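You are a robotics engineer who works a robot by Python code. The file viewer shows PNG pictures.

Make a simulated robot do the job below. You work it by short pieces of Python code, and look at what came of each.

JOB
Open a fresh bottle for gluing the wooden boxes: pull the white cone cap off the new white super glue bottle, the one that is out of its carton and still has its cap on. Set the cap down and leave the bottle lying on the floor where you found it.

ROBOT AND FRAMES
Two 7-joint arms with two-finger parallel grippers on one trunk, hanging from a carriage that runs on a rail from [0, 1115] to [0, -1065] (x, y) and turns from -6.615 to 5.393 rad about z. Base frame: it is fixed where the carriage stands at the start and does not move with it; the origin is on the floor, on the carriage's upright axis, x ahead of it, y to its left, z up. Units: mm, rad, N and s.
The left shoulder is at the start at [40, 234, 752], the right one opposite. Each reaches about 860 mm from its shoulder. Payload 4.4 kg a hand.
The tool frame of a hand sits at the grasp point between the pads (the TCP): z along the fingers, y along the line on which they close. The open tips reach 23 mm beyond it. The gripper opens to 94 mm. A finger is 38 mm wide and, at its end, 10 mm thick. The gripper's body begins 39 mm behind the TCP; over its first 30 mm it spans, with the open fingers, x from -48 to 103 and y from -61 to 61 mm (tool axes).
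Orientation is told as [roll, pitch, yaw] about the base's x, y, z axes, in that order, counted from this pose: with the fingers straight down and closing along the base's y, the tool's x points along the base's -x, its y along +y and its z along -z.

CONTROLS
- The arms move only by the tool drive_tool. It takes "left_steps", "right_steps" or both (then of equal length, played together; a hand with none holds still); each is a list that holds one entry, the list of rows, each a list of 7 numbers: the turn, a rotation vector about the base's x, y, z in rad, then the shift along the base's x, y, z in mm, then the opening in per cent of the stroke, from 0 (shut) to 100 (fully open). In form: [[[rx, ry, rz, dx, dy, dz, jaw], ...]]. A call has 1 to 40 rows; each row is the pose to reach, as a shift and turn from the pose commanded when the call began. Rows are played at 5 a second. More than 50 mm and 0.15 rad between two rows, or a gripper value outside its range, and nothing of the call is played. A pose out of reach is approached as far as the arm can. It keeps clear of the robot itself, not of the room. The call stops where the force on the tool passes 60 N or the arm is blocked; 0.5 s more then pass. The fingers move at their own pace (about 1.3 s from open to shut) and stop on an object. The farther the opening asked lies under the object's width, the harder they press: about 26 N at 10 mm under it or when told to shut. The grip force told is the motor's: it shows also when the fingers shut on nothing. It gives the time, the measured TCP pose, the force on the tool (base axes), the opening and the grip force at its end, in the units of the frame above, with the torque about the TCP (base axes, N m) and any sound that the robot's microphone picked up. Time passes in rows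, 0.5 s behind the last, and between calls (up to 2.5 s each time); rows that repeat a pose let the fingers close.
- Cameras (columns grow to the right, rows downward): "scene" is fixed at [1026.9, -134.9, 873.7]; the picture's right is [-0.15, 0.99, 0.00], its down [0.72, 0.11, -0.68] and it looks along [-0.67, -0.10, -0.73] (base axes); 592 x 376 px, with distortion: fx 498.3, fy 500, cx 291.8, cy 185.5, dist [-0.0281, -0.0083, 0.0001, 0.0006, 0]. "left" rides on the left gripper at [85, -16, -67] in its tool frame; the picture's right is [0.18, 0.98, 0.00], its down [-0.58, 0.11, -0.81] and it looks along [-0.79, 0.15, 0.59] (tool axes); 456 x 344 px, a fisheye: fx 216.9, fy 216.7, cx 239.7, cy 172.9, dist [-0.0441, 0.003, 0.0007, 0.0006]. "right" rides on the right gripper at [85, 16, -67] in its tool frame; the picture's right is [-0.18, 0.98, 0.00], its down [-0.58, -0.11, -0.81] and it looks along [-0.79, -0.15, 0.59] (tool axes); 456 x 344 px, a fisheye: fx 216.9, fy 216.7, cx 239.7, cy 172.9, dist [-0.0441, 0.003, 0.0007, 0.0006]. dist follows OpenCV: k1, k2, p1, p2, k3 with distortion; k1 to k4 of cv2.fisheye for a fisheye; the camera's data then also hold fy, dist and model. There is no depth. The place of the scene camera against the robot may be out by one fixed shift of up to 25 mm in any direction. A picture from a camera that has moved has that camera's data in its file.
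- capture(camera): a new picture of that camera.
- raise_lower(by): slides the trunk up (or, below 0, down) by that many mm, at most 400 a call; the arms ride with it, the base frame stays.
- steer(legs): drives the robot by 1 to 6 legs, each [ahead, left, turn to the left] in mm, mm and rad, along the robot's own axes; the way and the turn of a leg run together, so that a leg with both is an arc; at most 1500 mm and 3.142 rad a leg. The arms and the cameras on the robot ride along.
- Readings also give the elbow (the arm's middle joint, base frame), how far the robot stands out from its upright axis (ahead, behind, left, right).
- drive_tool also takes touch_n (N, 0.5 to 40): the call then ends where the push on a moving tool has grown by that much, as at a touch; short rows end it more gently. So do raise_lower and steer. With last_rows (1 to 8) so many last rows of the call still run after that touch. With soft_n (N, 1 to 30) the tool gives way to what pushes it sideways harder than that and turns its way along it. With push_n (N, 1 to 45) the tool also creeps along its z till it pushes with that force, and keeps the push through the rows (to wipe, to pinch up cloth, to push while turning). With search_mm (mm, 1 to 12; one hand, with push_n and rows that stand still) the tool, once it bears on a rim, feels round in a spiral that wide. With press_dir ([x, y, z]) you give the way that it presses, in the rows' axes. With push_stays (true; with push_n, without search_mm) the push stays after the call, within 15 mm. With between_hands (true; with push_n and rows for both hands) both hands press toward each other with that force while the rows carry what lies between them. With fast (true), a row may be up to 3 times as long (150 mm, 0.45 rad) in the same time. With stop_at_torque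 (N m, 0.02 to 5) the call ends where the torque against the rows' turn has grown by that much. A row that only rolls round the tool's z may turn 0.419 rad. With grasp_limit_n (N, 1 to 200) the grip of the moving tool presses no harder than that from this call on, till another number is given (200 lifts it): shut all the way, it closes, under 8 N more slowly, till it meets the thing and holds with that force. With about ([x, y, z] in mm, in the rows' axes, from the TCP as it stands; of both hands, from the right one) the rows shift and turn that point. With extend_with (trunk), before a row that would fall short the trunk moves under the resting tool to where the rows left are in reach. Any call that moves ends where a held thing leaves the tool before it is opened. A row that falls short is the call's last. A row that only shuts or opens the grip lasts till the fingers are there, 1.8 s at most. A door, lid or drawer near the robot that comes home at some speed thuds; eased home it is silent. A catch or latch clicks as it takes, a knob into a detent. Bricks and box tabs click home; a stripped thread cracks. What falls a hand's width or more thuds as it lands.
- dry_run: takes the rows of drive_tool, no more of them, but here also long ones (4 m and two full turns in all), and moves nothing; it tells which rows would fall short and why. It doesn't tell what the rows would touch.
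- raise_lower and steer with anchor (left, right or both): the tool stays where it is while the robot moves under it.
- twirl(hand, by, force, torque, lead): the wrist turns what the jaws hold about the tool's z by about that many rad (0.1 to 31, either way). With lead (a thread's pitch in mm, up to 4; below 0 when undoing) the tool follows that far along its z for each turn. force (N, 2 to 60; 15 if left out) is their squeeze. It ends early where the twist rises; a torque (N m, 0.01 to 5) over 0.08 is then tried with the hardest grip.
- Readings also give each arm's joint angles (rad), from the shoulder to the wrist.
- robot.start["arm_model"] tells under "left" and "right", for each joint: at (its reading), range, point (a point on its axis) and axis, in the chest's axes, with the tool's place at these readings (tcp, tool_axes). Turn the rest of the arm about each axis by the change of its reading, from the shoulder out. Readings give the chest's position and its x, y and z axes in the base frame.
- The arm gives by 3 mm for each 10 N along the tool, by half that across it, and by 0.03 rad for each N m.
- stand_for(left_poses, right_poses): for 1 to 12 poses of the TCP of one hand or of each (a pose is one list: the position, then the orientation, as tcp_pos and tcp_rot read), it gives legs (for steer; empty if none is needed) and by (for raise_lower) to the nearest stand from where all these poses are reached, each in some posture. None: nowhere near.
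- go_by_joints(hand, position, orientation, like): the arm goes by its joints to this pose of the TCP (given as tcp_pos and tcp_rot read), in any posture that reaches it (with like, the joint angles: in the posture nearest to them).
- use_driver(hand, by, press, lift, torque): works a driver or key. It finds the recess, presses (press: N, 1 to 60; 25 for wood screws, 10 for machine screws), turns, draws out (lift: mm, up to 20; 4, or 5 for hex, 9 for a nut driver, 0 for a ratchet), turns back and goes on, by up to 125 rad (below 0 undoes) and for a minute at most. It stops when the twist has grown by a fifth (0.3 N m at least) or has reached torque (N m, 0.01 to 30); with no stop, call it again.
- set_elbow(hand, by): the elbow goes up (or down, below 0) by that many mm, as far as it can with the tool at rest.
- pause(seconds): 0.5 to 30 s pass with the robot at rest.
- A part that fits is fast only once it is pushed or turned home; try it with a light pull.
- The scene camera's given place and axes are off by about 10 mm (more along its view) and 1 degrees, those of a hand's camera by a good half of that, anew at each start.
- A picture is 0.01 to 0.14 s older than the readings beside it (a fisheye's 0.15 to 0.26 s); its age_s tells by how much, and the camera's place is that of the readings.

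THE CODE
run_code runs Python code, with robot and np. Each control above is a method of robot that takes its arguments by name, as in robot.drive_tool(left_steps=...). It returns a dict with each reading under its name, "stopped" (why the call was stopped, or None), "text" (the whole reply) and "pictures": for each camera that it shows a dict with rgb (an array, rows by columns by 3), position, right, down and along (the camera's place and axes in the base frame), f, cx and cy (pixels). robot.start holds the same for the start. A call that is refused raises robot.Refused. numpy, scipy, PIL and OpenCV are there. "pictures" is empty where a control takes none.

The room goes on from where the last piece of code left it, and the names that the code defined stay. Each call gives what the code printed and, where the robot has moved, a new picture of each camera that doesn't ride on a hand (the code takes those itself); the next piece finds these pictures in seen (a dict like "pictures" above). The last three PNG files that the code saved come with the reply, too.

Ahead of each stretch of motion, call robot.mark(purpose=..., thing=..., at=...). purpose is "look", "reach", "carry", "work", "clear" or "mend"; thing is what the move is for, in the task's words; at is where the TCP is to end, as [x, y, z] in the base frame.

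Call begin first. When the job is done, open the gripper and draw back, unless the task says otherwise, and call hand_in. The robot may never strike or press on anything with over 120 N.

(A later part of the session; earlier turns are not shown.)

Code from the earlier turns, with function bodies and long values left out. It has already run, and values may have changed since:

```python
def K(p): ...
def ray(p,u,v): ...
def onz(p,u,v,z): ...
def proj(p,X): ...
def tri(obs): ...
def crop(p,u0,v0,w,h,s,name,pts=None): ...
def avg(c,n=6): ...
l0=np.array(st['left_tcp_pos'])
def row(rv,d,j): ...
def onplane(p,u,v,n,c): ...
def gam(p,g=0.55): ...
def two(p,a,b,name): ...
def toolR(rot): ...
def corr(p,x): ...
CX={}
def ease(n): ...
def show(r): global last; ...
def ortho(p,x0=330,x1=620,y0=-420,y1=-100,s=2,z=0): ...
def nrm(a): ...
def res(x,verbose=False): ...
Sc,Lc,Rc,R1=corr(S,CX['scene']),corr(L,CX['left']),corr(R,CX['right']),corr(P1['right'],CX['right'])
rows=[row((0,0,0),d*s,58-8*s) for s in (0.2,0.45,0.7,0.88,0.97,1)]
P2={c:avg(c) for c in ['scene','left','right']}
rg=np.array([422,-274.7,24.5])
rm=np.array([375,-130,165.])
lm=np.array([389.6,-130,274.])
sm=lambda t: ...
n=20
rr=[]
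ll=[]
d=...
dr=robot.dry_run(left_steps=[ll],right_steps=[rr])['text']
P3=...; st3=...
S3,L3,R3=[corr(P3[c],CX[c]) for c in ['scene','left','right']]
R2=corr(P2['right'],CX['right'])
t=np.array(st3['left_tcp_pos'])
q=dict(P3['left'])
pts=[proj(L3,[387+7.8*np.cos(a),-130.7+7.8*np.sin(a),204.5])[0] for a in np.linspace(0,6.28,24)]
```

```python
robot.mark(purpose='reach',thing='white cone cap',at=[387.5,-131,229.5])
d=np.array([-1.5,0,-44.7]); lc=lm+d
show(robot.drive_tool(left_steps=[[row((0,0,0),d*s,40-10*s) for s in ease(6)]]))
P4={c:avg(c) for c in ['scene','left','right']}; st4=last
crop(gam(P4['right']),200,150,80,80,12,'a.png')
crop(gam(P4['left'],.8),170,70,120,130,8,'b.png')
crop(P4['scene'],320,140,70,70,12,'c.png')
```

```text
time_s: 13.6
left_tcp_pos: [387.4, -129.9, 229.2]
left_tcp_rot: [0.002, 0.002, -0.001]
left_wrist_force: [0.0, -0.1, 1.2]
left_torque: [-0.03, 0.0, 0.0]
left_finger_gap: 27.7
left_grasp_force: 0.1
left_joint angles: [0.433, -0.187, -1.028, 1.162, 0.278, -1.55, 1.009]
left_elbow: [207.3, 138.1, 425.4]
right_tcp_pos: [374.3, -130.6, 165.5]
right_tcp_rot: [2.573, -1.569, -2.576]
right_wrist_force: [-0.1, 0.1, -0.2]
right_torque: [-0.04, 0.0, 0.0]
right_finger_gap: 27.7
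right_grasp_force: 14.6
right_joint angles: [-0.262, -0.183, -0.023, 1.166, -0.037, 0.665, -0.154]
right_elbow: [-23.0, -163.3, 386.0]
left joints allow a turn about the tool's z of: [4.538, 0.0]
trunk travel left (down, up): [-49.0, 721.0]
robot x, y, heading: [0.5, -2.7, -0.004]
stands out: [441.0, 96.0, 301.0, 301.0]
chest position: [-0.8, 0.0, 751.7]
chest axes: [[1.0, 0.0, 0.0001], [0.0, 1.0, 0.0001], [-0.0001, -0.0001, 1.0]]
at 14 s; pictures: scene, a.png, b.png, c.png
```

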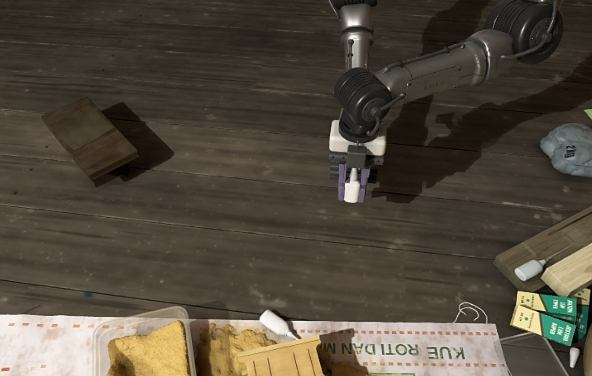

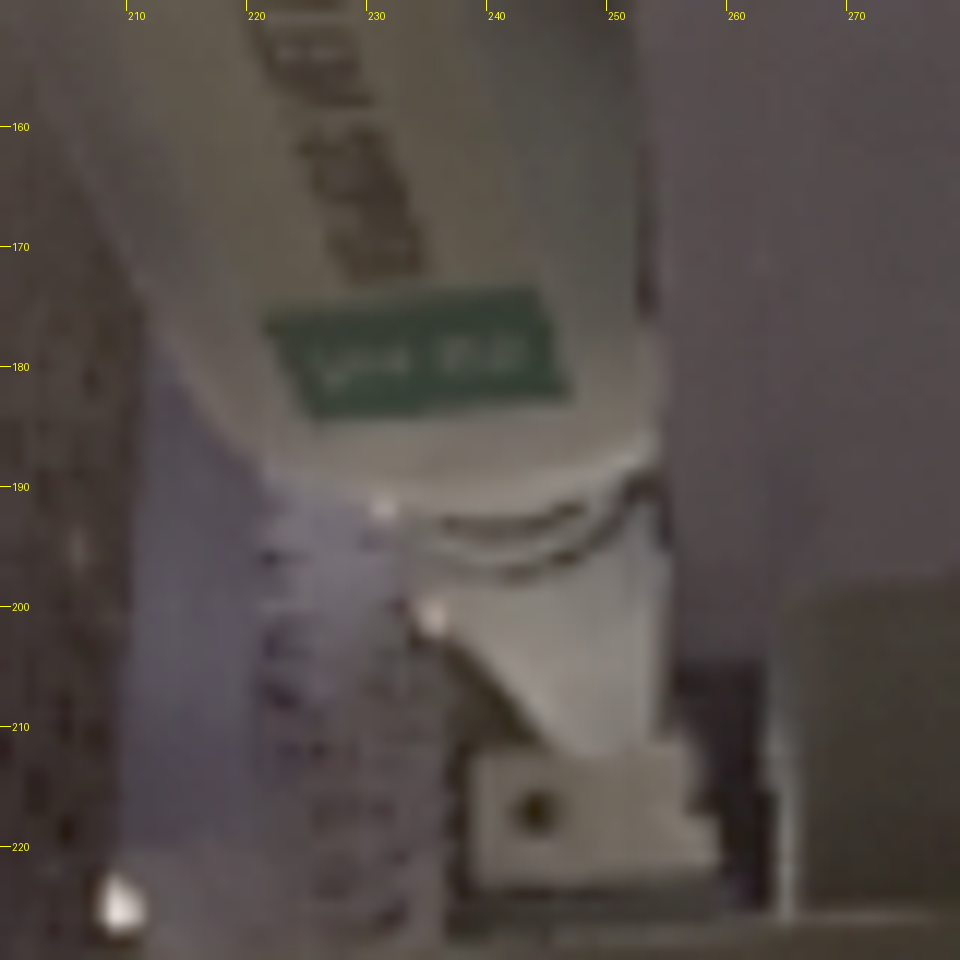

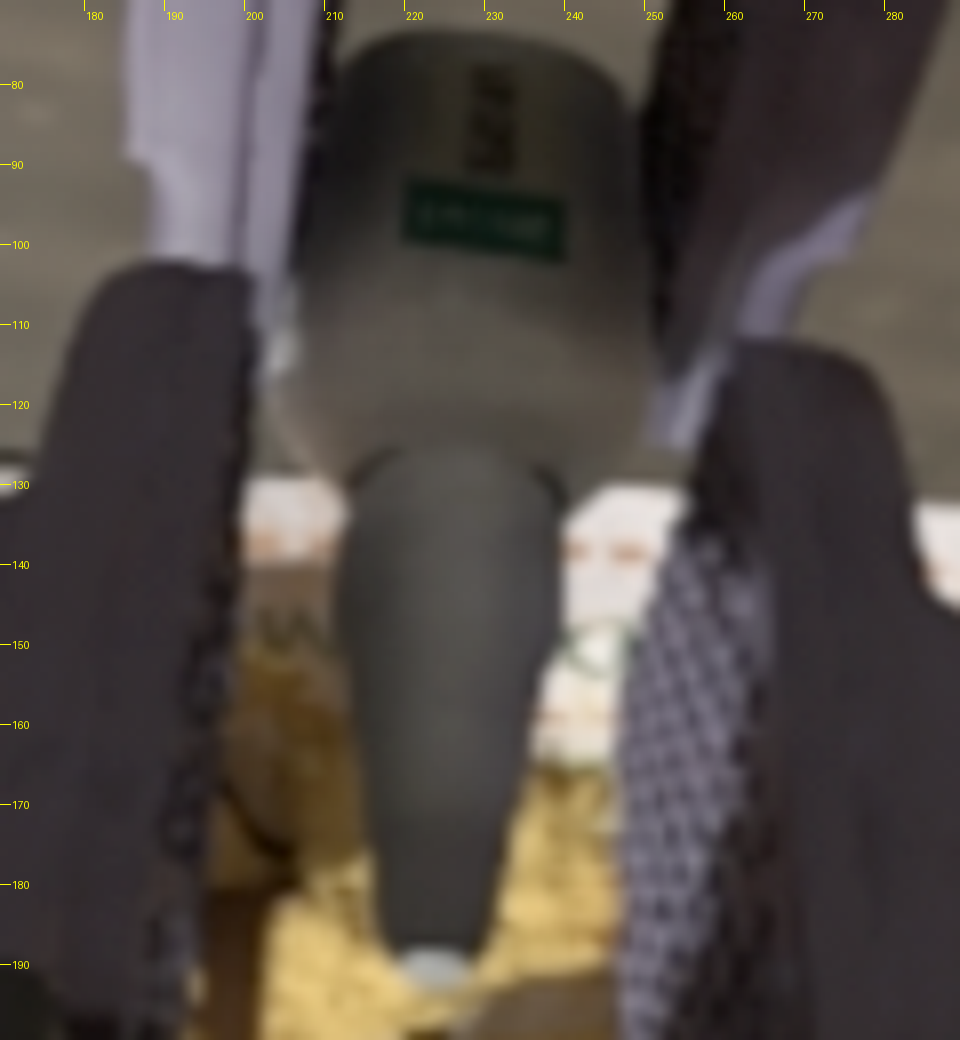

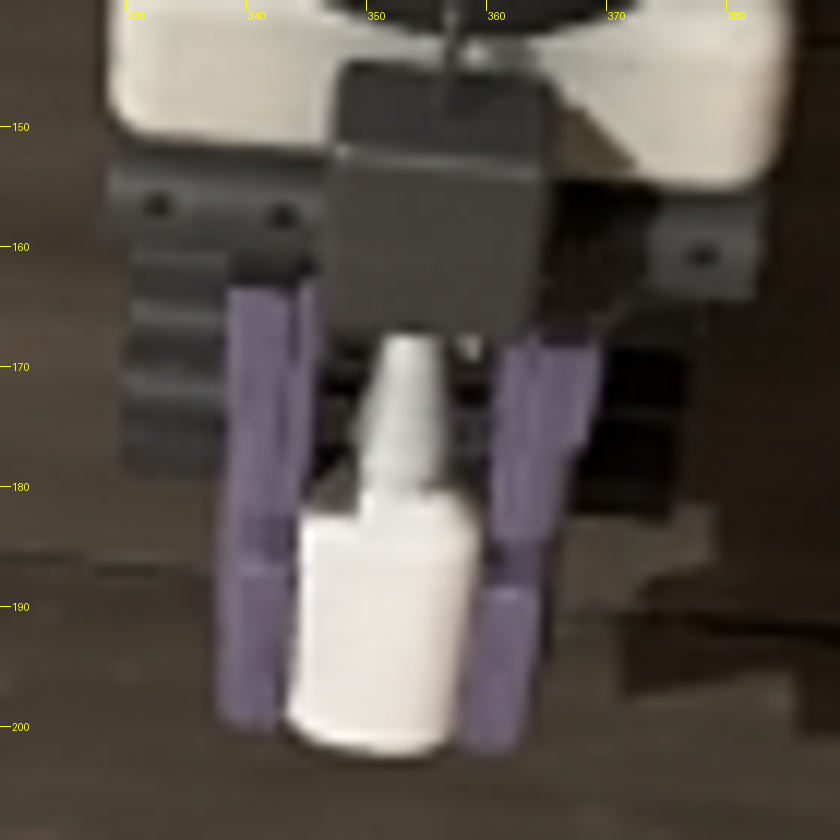

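```python
def brief(r):
    global last; last=r
    print('stopped',r['stopped'],'|',' | '.join(l for l in r['text'].split('\n') if not any(k in l for k in ('joint','elbow','trunk','robot x','stands','chest'))))
brief(robot.drive_tool(left_steps=[[row((0,0,0),(0,0,0),0)]],grasp_limit_n=22))
if 11<last['left_finger_gap']<18:
    robot.mark(purpose='work',thing='white cone cap',at=[388,-130,275])
    brief(robot.drive_tool(left_steps=[[row((0,0,0),(0,0,z),0) for z in (1,3,5,7,9,11,13)]]))
    lc=lc+[0,0,13]
P5={c:avg(c) for c in ['scene','left','right']}; st5=last
crop(gam(P5['right'],.8),150,70,180,170,6,'a.png')
crop(gam(P5['left'],.8),170,70,120,130,8,'b.png')
crop(P5['scene'],320,140,70,70,12,'c.png')
```

```text
stopped None | time_s: 14.5 | left_tcp_pos: [387.2, -130.0, 229.3] | left_tcp_rot: [0.002, 0.002, -0.001] | left_wrist_force: [0.1, -0.5, 0.5] | left_mean force: [-0.32, 0.24, -0.08] | left_torque: [0.02, -0.01, -0.02] | left_finger_gap: 16.2 | left_grasp_force: 19.6 | right_tcp_pos: [373.9, -130.8, 165.3] | right_tcp_rot: [2.337, -1.57, -2.341] | right_wrist_force: [0.5, -0.7, 0.1] | right_mean force: [0.09, -0.23, -0.32] | right_torque: [-0.01, 0.01, 0.0] | right_finger_gap: 27.7 | right_grasp_force: 14.4
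stopped None | time_s: 16.3 | left_tcp_pos: [387.5, -130.5, 241.9] | left_tcp_rot: [0.002, 0.002, -0.001] | left_wrist_force: [-0.2, 0.9, -0.5] | left_torque: [0.0, 0.02, 0.0] | left_finger_gap: 16.2 | left_grasp_force: 20.2 | right_tcp_pos: [374.2, -130.7, 165.5] | right_tcp_rot: [2.523, -1.569, -2.528] | right_wrist_force: [-0.4, -1.5, -0.8] | right_torque: [0.01, 0.04, 0.01] | right_finger_gap: 27.7 | right_grasp_force: 13.8 | heard: pop
at 16 s; pictures: scene, a.png, b.png, c.png
```

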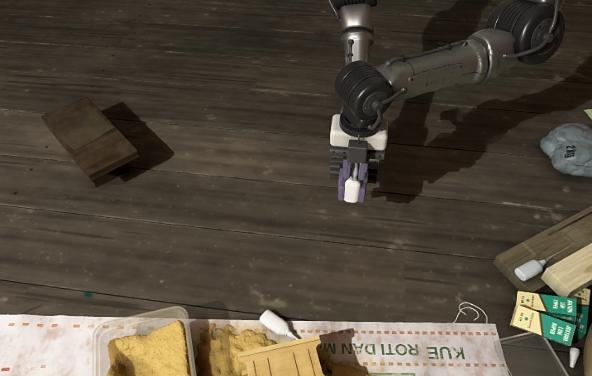

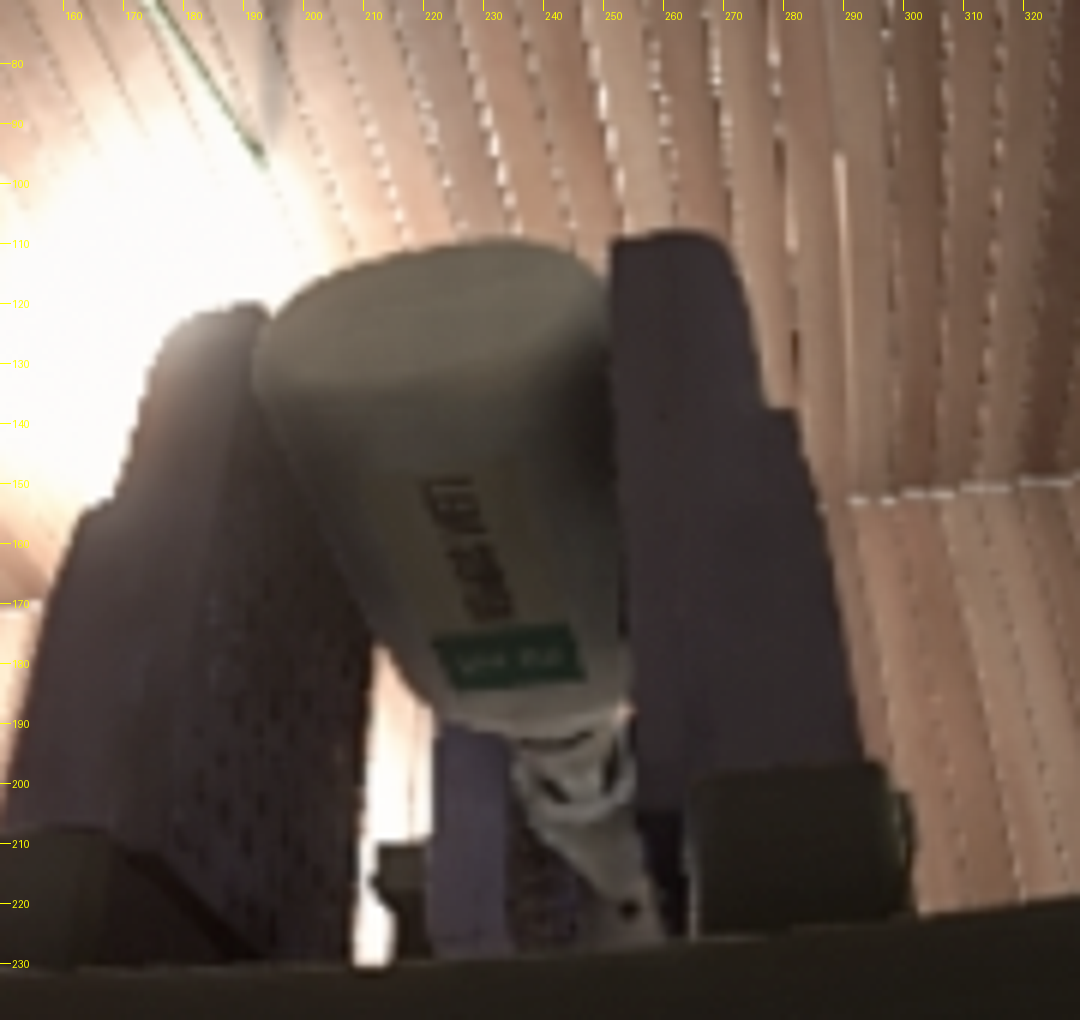

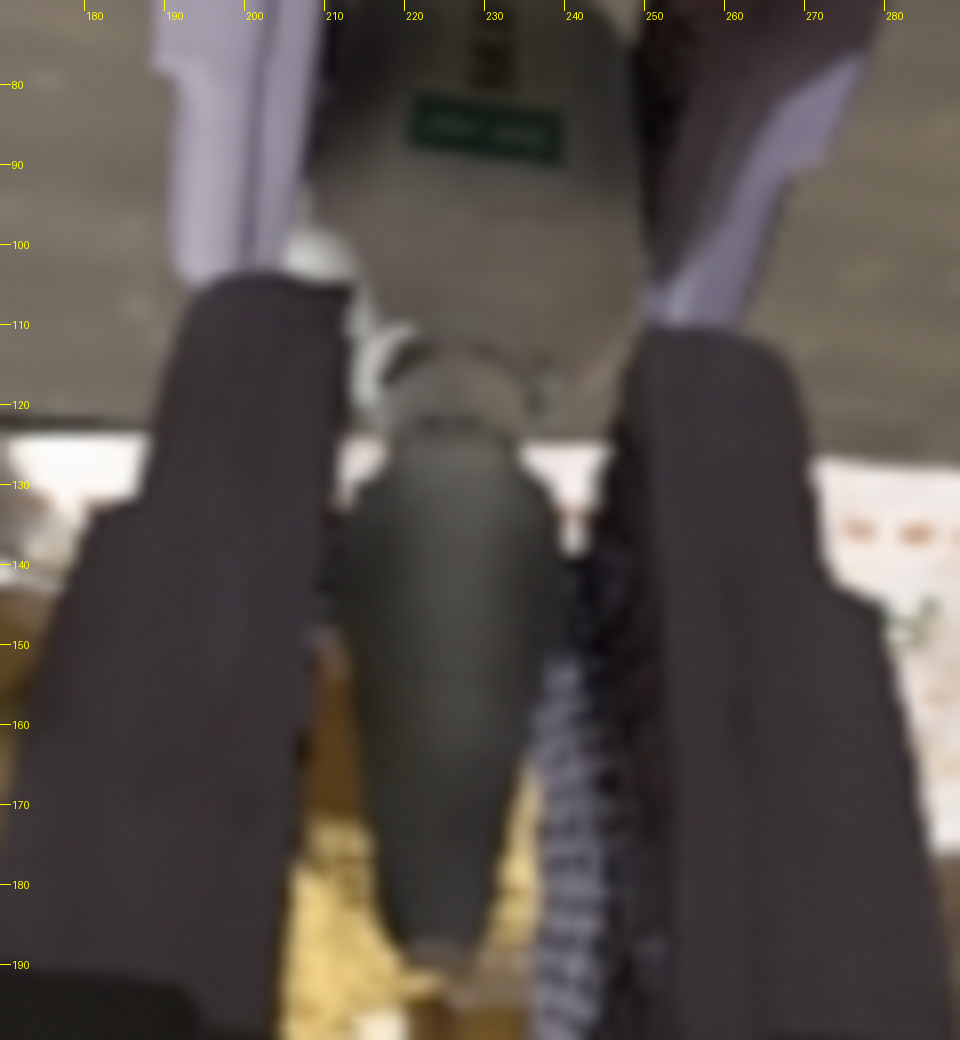

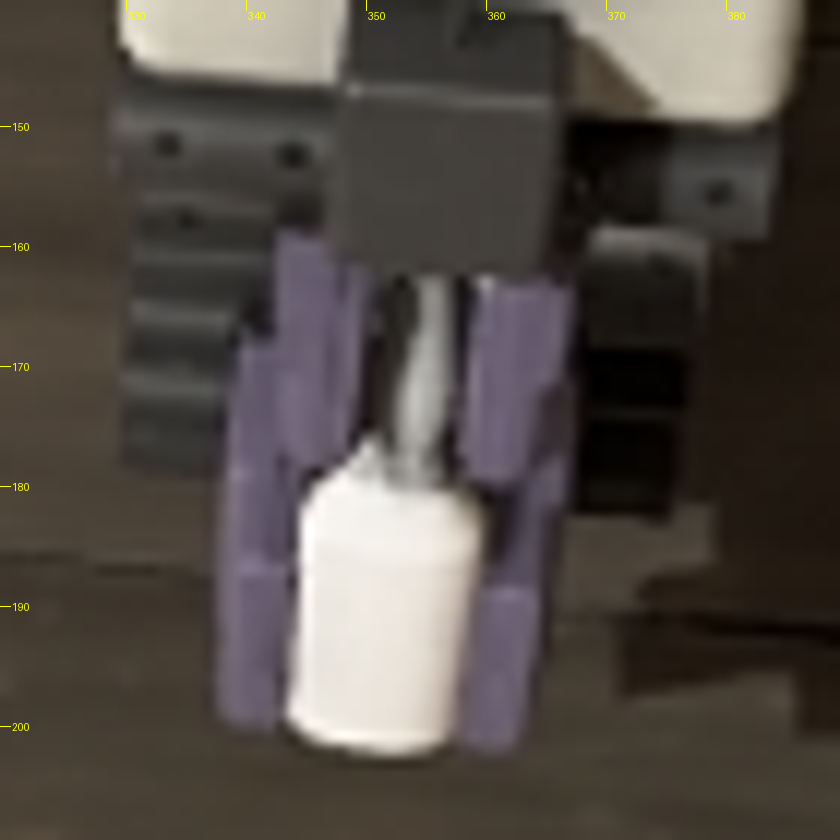

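```python
brief(robot.drive_tool(left_steps=[[row((0,0,0),(0,0,z),0) for z in (6,17,29,36)]])); lc=lc+[0,0,36]
lp=np.array([335,15,30.]); rp=np.array([421,-274.7,24.7])
n=22; rr=[];ll=[]
for i in range(1,n+1):
    t=i/n; s2=sm(t/0.8); sz=sm((t-0.1)/0.9); sz=1-(1-sz)**1.15
    d=rp-rm; rr.append(row((0,np.pi/2*s2,0),(d[0]*s2,d[1]*s2,d[2]*sz),0))
    a=sm(t/0.65); b=sm((t-0.17)/0.83); d=lp-lc
    ll.append(row((0,0,0),(d[0]*sm((t-.1)/.7),d[1]*a,d[2]*b),0))
print(np.abs(np.diff(np.array(rr)[:,1])).max())
P6={c:robot.capture(camera=c)['pictures'][c] for c in ['scene','left']}
dr=robot.dry_run(left_steps=[ll],right_steps=[rr])['text']; print(dr)
if 'every row is in reach' in dr and last['stopped'] is None:
    robot.mark(purpose='carry',thing='opened super glue bottle (right hand) and white cone cap (left hand)',at=list(rp))
    brief(robot.drive_tool(left_steps=[ll],right_steps=[rr],grasp_limit_n=9))
P7={c:avg(c) for c in ['scene','left','right']}; st7=last
crop(gam(P7['right'],.8),150,70,180,170,6,'a.png')
crop(gam(P7['left'],.8),150,50,160,160,6,'b.png')
crop(P7['scene'],220,150,230,150,5,'c.png')
```

```text
stopped None | time_s: 17.4 | left_tcp_pos: [387.5, -130.3, 277.6] | left_tcp_rot: [0.002, 0.002, -0.001] | left_wrist_force: [0.4, 0.2, -0.5] | left_torque: [-0.02, 0.01, -0.01] | left_finger_gap: 16.2 | left_grasp_force: 19.6 | right_tcp_pos: [374.0, -130.8, 165.4] | right_tcp_rot: [2.528, -1.569, -2.531] | right_wrist_force: [0.2, -0.1, -0.1] | right_torque: [0.02, -0.02, -0.05] | right_finger_gap: 27.7 | right_grasp_force: 14.6
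0.1335750363004854
every row is in reach
stopped None | time_s: 22.3 | left_tcp_pos: [333.8, 13.9, 30.8] | left_tcp_rot: [0.002, 0.002, -0.001] | left_wrist_force: [0.8, -0.6, 0.4] | left_torque: [0.03, -0.02, 0.0] | left_finger_gap: 16.6 | left_grasp_force: 8.9 | right_tcp_pos: [421.4, -276.0, 26.1] | right_tcp_rot: [-0.001, -0.001, 0.003] | right_wrist_force: [-0.1, -0.3, -0.4] | right_torque: [0.02, -0.01, 0.0] | right_finger_gap: 27.9 | right_grasp_force: 8.1
at 22 s; pictures: scene, a.png, b.png, c.png
```

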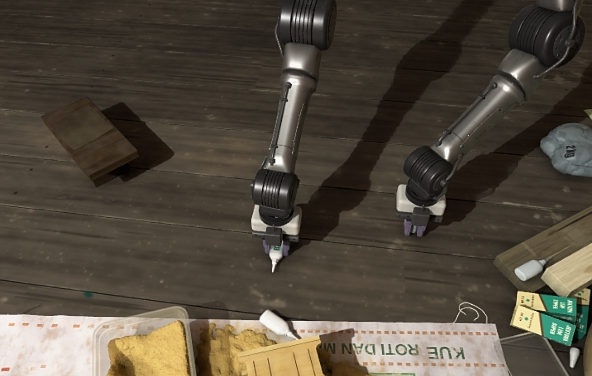

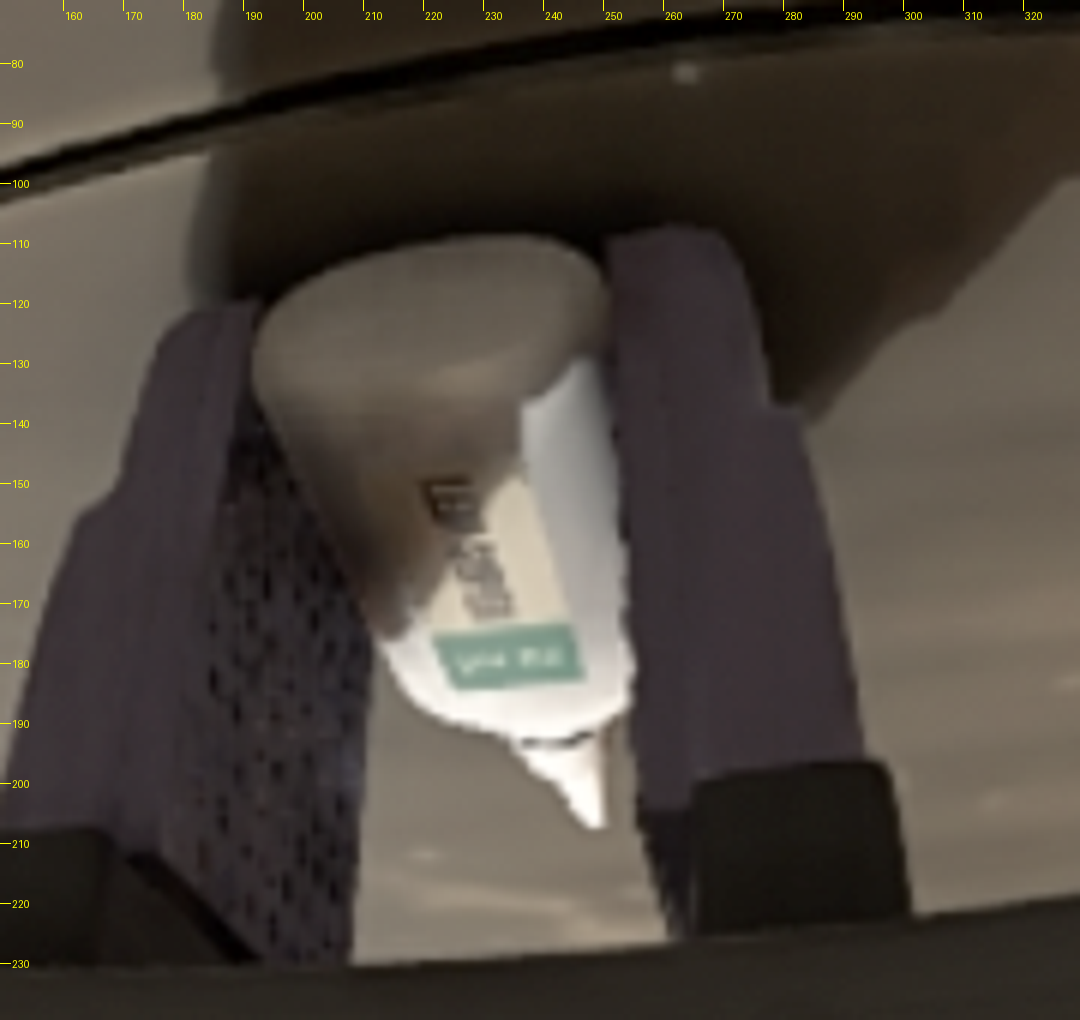

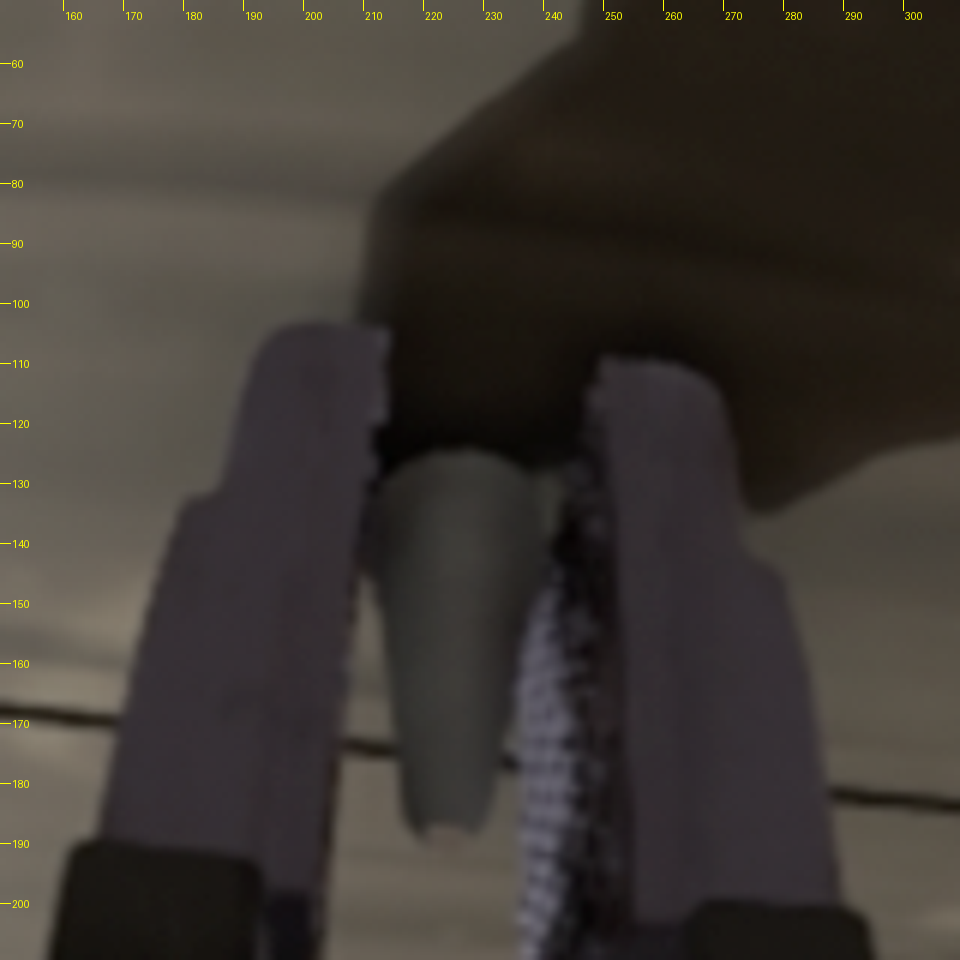

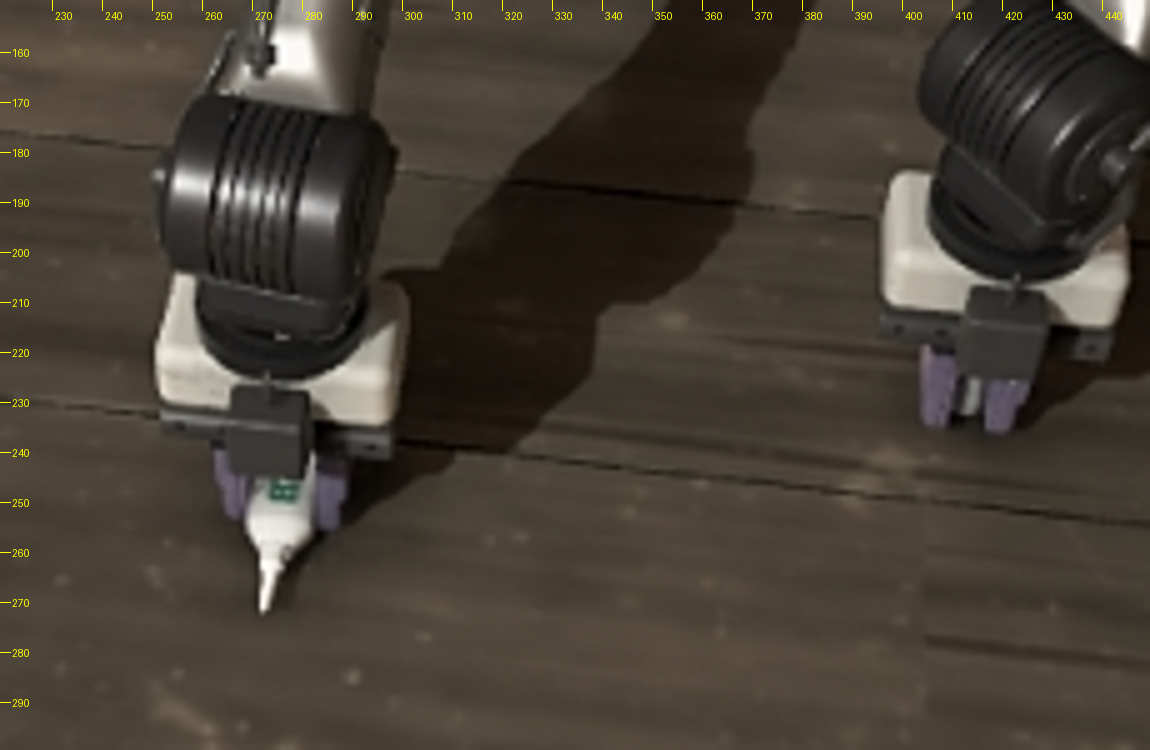

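```python
robot.mark(purpose='carry',thing='white cone cap (left hand) and opened bottle (right hand), onto the floor',at=[335,15,21])
zs=[2.5,5,6.5,7.5,8.5,9.3,10,10.7]
brief(robot.drive_tool(left_steps=[[row((0,0,0),(0,0,-z),0) for z in zs]],right_steps=[[row((0,0,0),(0,0,-min(1.6,z*0.3)),0) for z in zs]],touch_n=2.5))
P8={c:avg(c) for c in ['left']}
crop(gam(P8['left'],.7),150,50,160,160,6,'b.png')
```

```text
stopped stopped in row 3 (right hand): the force on the tool changed by as much as was asked; the commanded pose now lies on the row's line, as far along as the tool got | time_s: 23.3 | left_tcp_pos: [335.8, 15.2, 28.1] | left_tcp_rot: [0.002, 0.002, -0.001] | left_wrist_force: [0.0, 0.2, 0.0] | left_torque: [-0.02, -0.04, 0.01] | left_finger_gap: 16.6 | left_grasp_force: 8.4 | right_tcp_pos: [419.6, -275.9, 24.5] | right_tcp_rot: [-0.001, -0.001, 0.003] | right_wrist_force: [0.2, 0.4, 0.5] | right_torque: [0.03, 0.03, -0.01] | right_finger_gap: 27.9 | right_grasp_force: 8.3 | stopped in row 3 (right hand): the force on the tool changed by as much as was asked; the commanded pose now lies on the row's line, as far along as the tool got
at 23 s; pictures: scene, b.png
```

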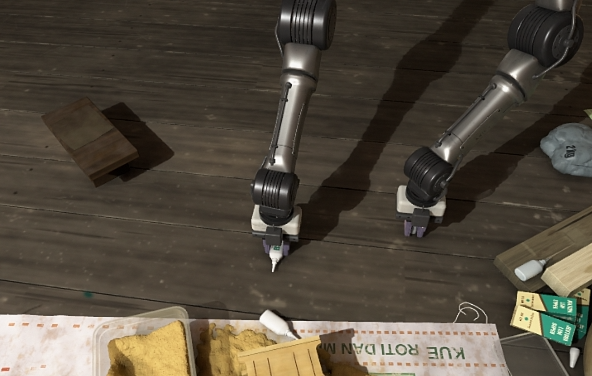

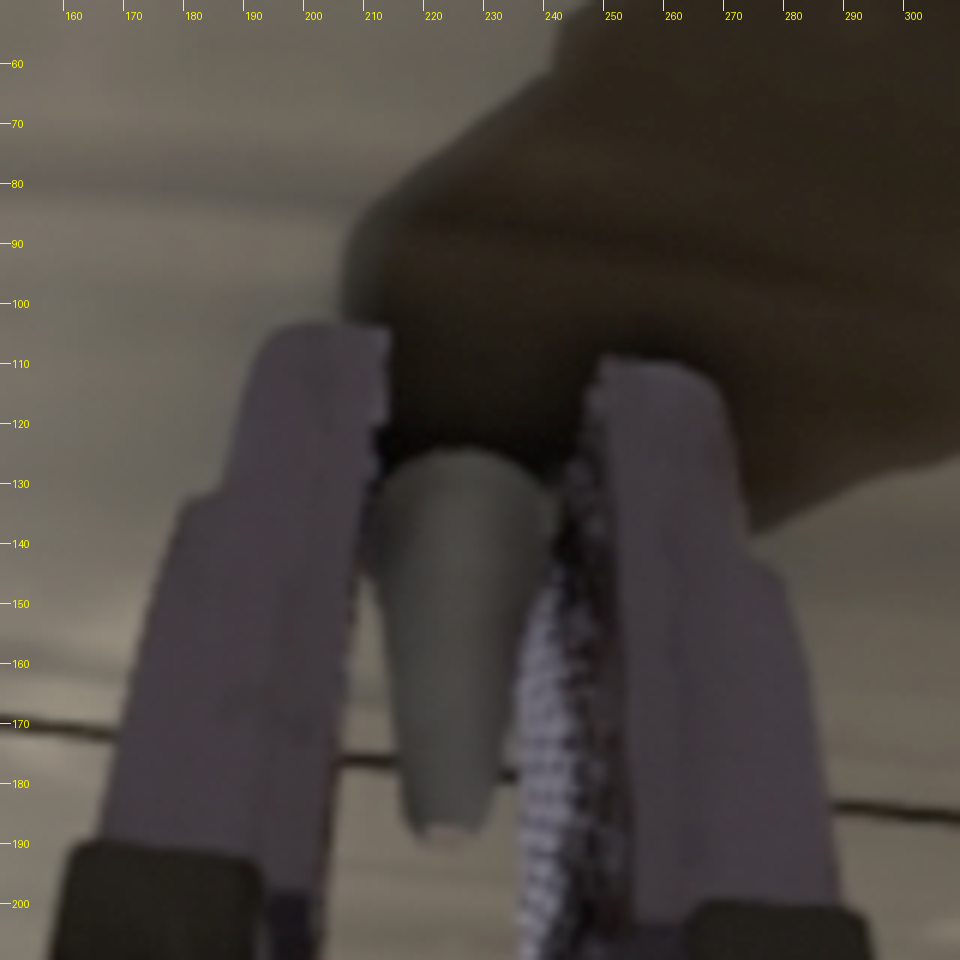

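```python
robot.mark(purpose='carry',thing='white cone cap',at=[335,15,21])
zs=[2,3.5,4.7,5.7,6.7,7.7,8.7]
brief(robot.drive_tool(left_steps=[[row((0,0,0),(0,0,-z),0) for z in zs]],touch_n=2.5))
P8={c:avg(c) for c in ['left']}
crop(gam(P8['left'],.7),150,50,160,160,6,'b.png')
```

```text
stopped stopped in row 5 (left hand): the force on the tool changed by as much as was asked; the commanded pose now lies on the row's line, as far along as the tool got | time_s: 24.9 | left_tcp_pos: [335.3, 14.3, 22.9] | left_tcp_rot: [0.002, 0.002, -0.001] | left_wrist_force: [-0.4, -0.1, 0.5] | left_torque: [-0.02, 0.02, 0.02] | left_finger_gap: 16.6 | left_grasp_force: 8.8 | right_tcp_pos: [419.9, -276.1, 24.6] | right_tcp_rot: [-0.001, -0.001, 0.003] | right_wrist_force: [-0.1, -0.3, -0.5] | right_torque: [0.0, 0.01, -0.02] | right_finger_gap: 27.9 | right_grasp_force: 8.4 | stopped in row 5 (left hand): the force on the tool changed by as much as was asked; the commanded pose now lies on the row's line, as far along as the tool got
at 25 s; pictures: scene, b.png
```

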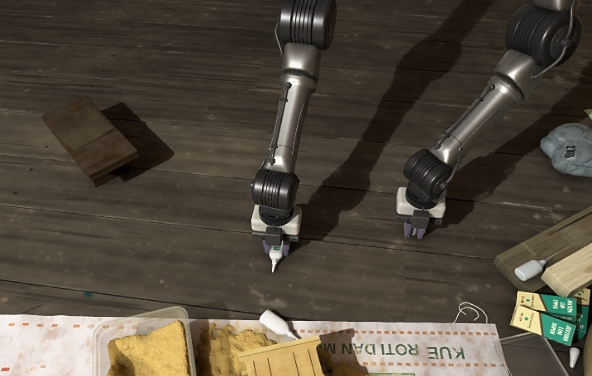

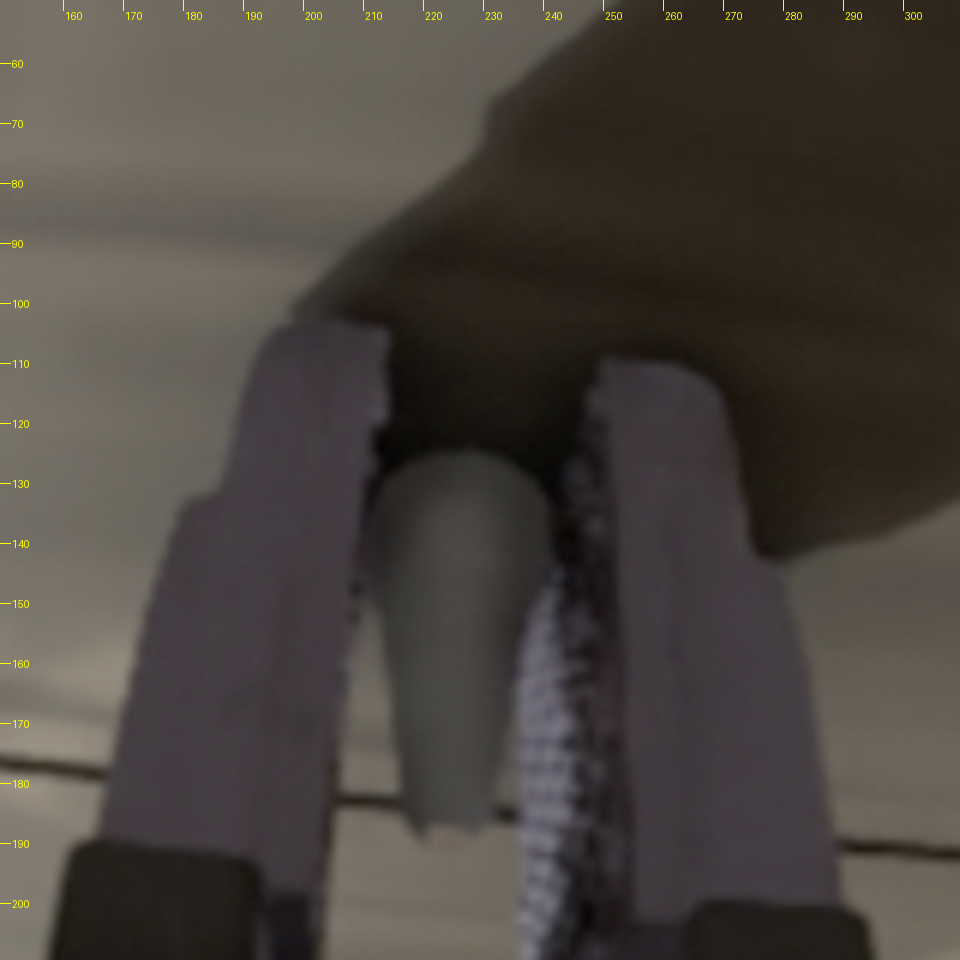

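```python
robot.mark(purpose='clear',thing='opened super glue bottle and white cone cap',at=[385,-276,185])
brief(robot.drive_tool(left_steps=[[row((0,0,0),(0,0,0),38)]],right_steps=[[row((0,0,0),(0,0,0),50)]]))
if last['left_finger_gap']>28 and last['right_finger_gap']>40:
    n=10; ll=[];rr=[]
    for i in range(1,n+1):
        t=i/n; z=160*sm(t); b=sm((t-0.45)/0.55)
        ll.append(row((0,0,0),(-20*b,0,z),38+62*sm(t))); rr.append(row((0,0,0),(-35*b,0,z),50+50*sm(t)))
    brief(robot.drive_tool(left_steps=[ll],right_steps=[rr]))
P9={c:avg(c) for c in ['scene','left','right']}
crop(P9['right'],140,0,180,150,5,'a.png')
crop(P9['left'],140,0,180,150,5,'b.png')
crop(P9['scene'],220,170,230,150,5,'c.png')
```

```text
stopped None | time_s: 25.6 | left_tcp_pos: [335.2, 14.4, 22.8] | left_tcp_rot: [0.002, 0.002, -0.001] | left_wrist_force: [-0.3, -1.2, -0.5] | left_mean force: [0.07, 0.23, -0.16] | left_torque: [0.0, 0.01, 0.04] | left_finger_gap: 35.6 | left_grasp_force: 0.0 | right_tcp_pos: [419.9, -276.1, 24.5] | right_tcp_rot: [-0.001, -0.001, 0.003] | right_wrist_force: [0.5, -0.9, 0.3] | right_mean force: [-0.16, 0.36, -0.11] | right_torque: [0.04, 0.0, 0.01] | right_finger_gap: 47.0 | right_grasp_force: 0.1
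stopped None | time_s: 28.1 | left_tcp_pos: [314.3, 14.6, 183.6] | left_tcp_rot: [-0.001, -0.006, 0.0] | left_wrist_force: [-0.3, 0.0, 1.0] | left_torque: [0.03, 0.0, -0.04] | left_finger_gap: 92.4 | left_grasp_force: 0.1 | right_tcp_pos: [384.8, -275.5, 184.0] | right_tcp_rot: [-0.004, -0.007, -0.001] | right_wrist_force: [0.1, -0.6, 0.5] | right_torque: [0.03, 0.0, -0.03] | right_finger_gap: 93.1 | right_grasp_force: 0.0
at 28 s; pictures: scene, a.png, b.png, c.png
```

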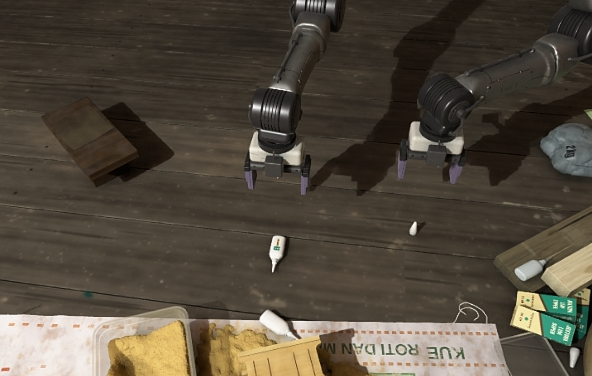

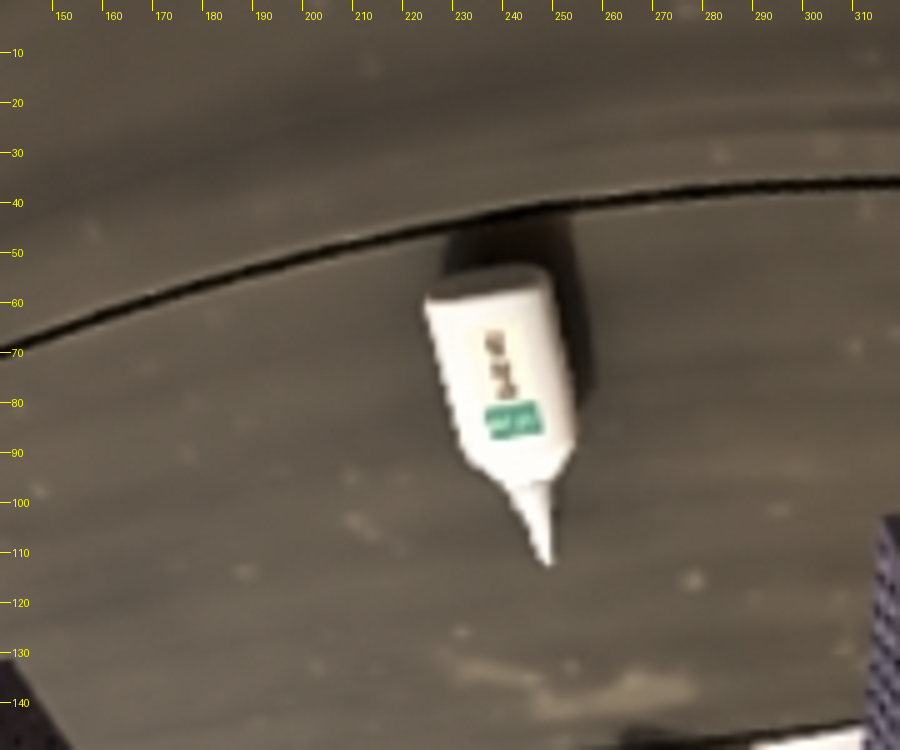

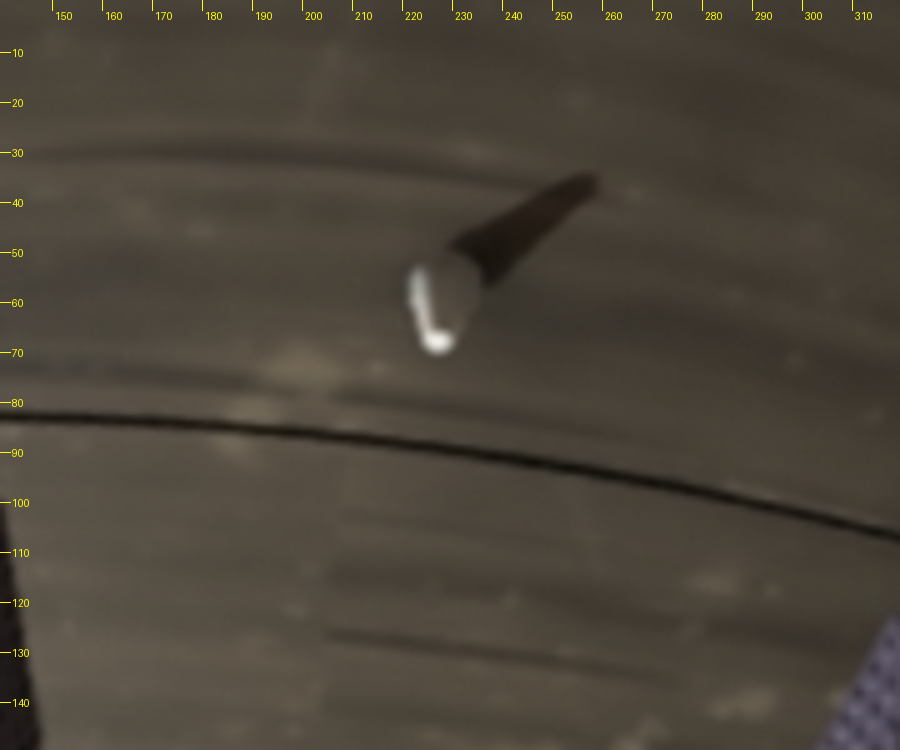

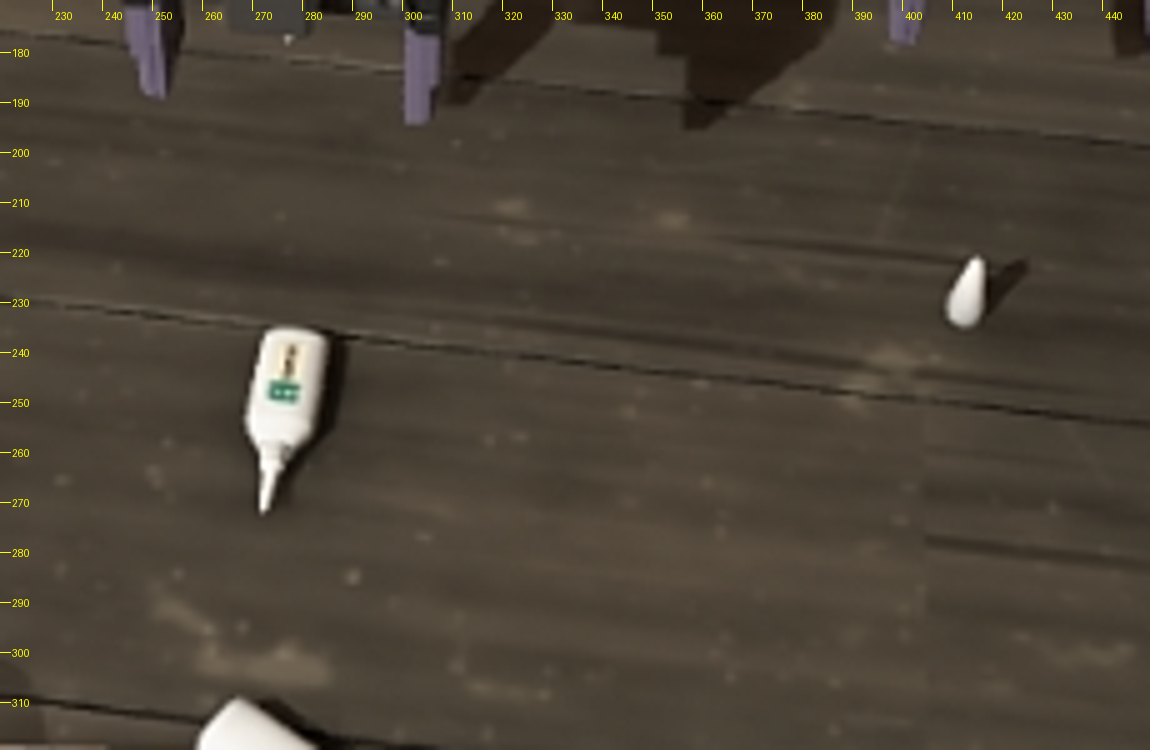

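Request:
hand_in()

```text
Handed in.
```

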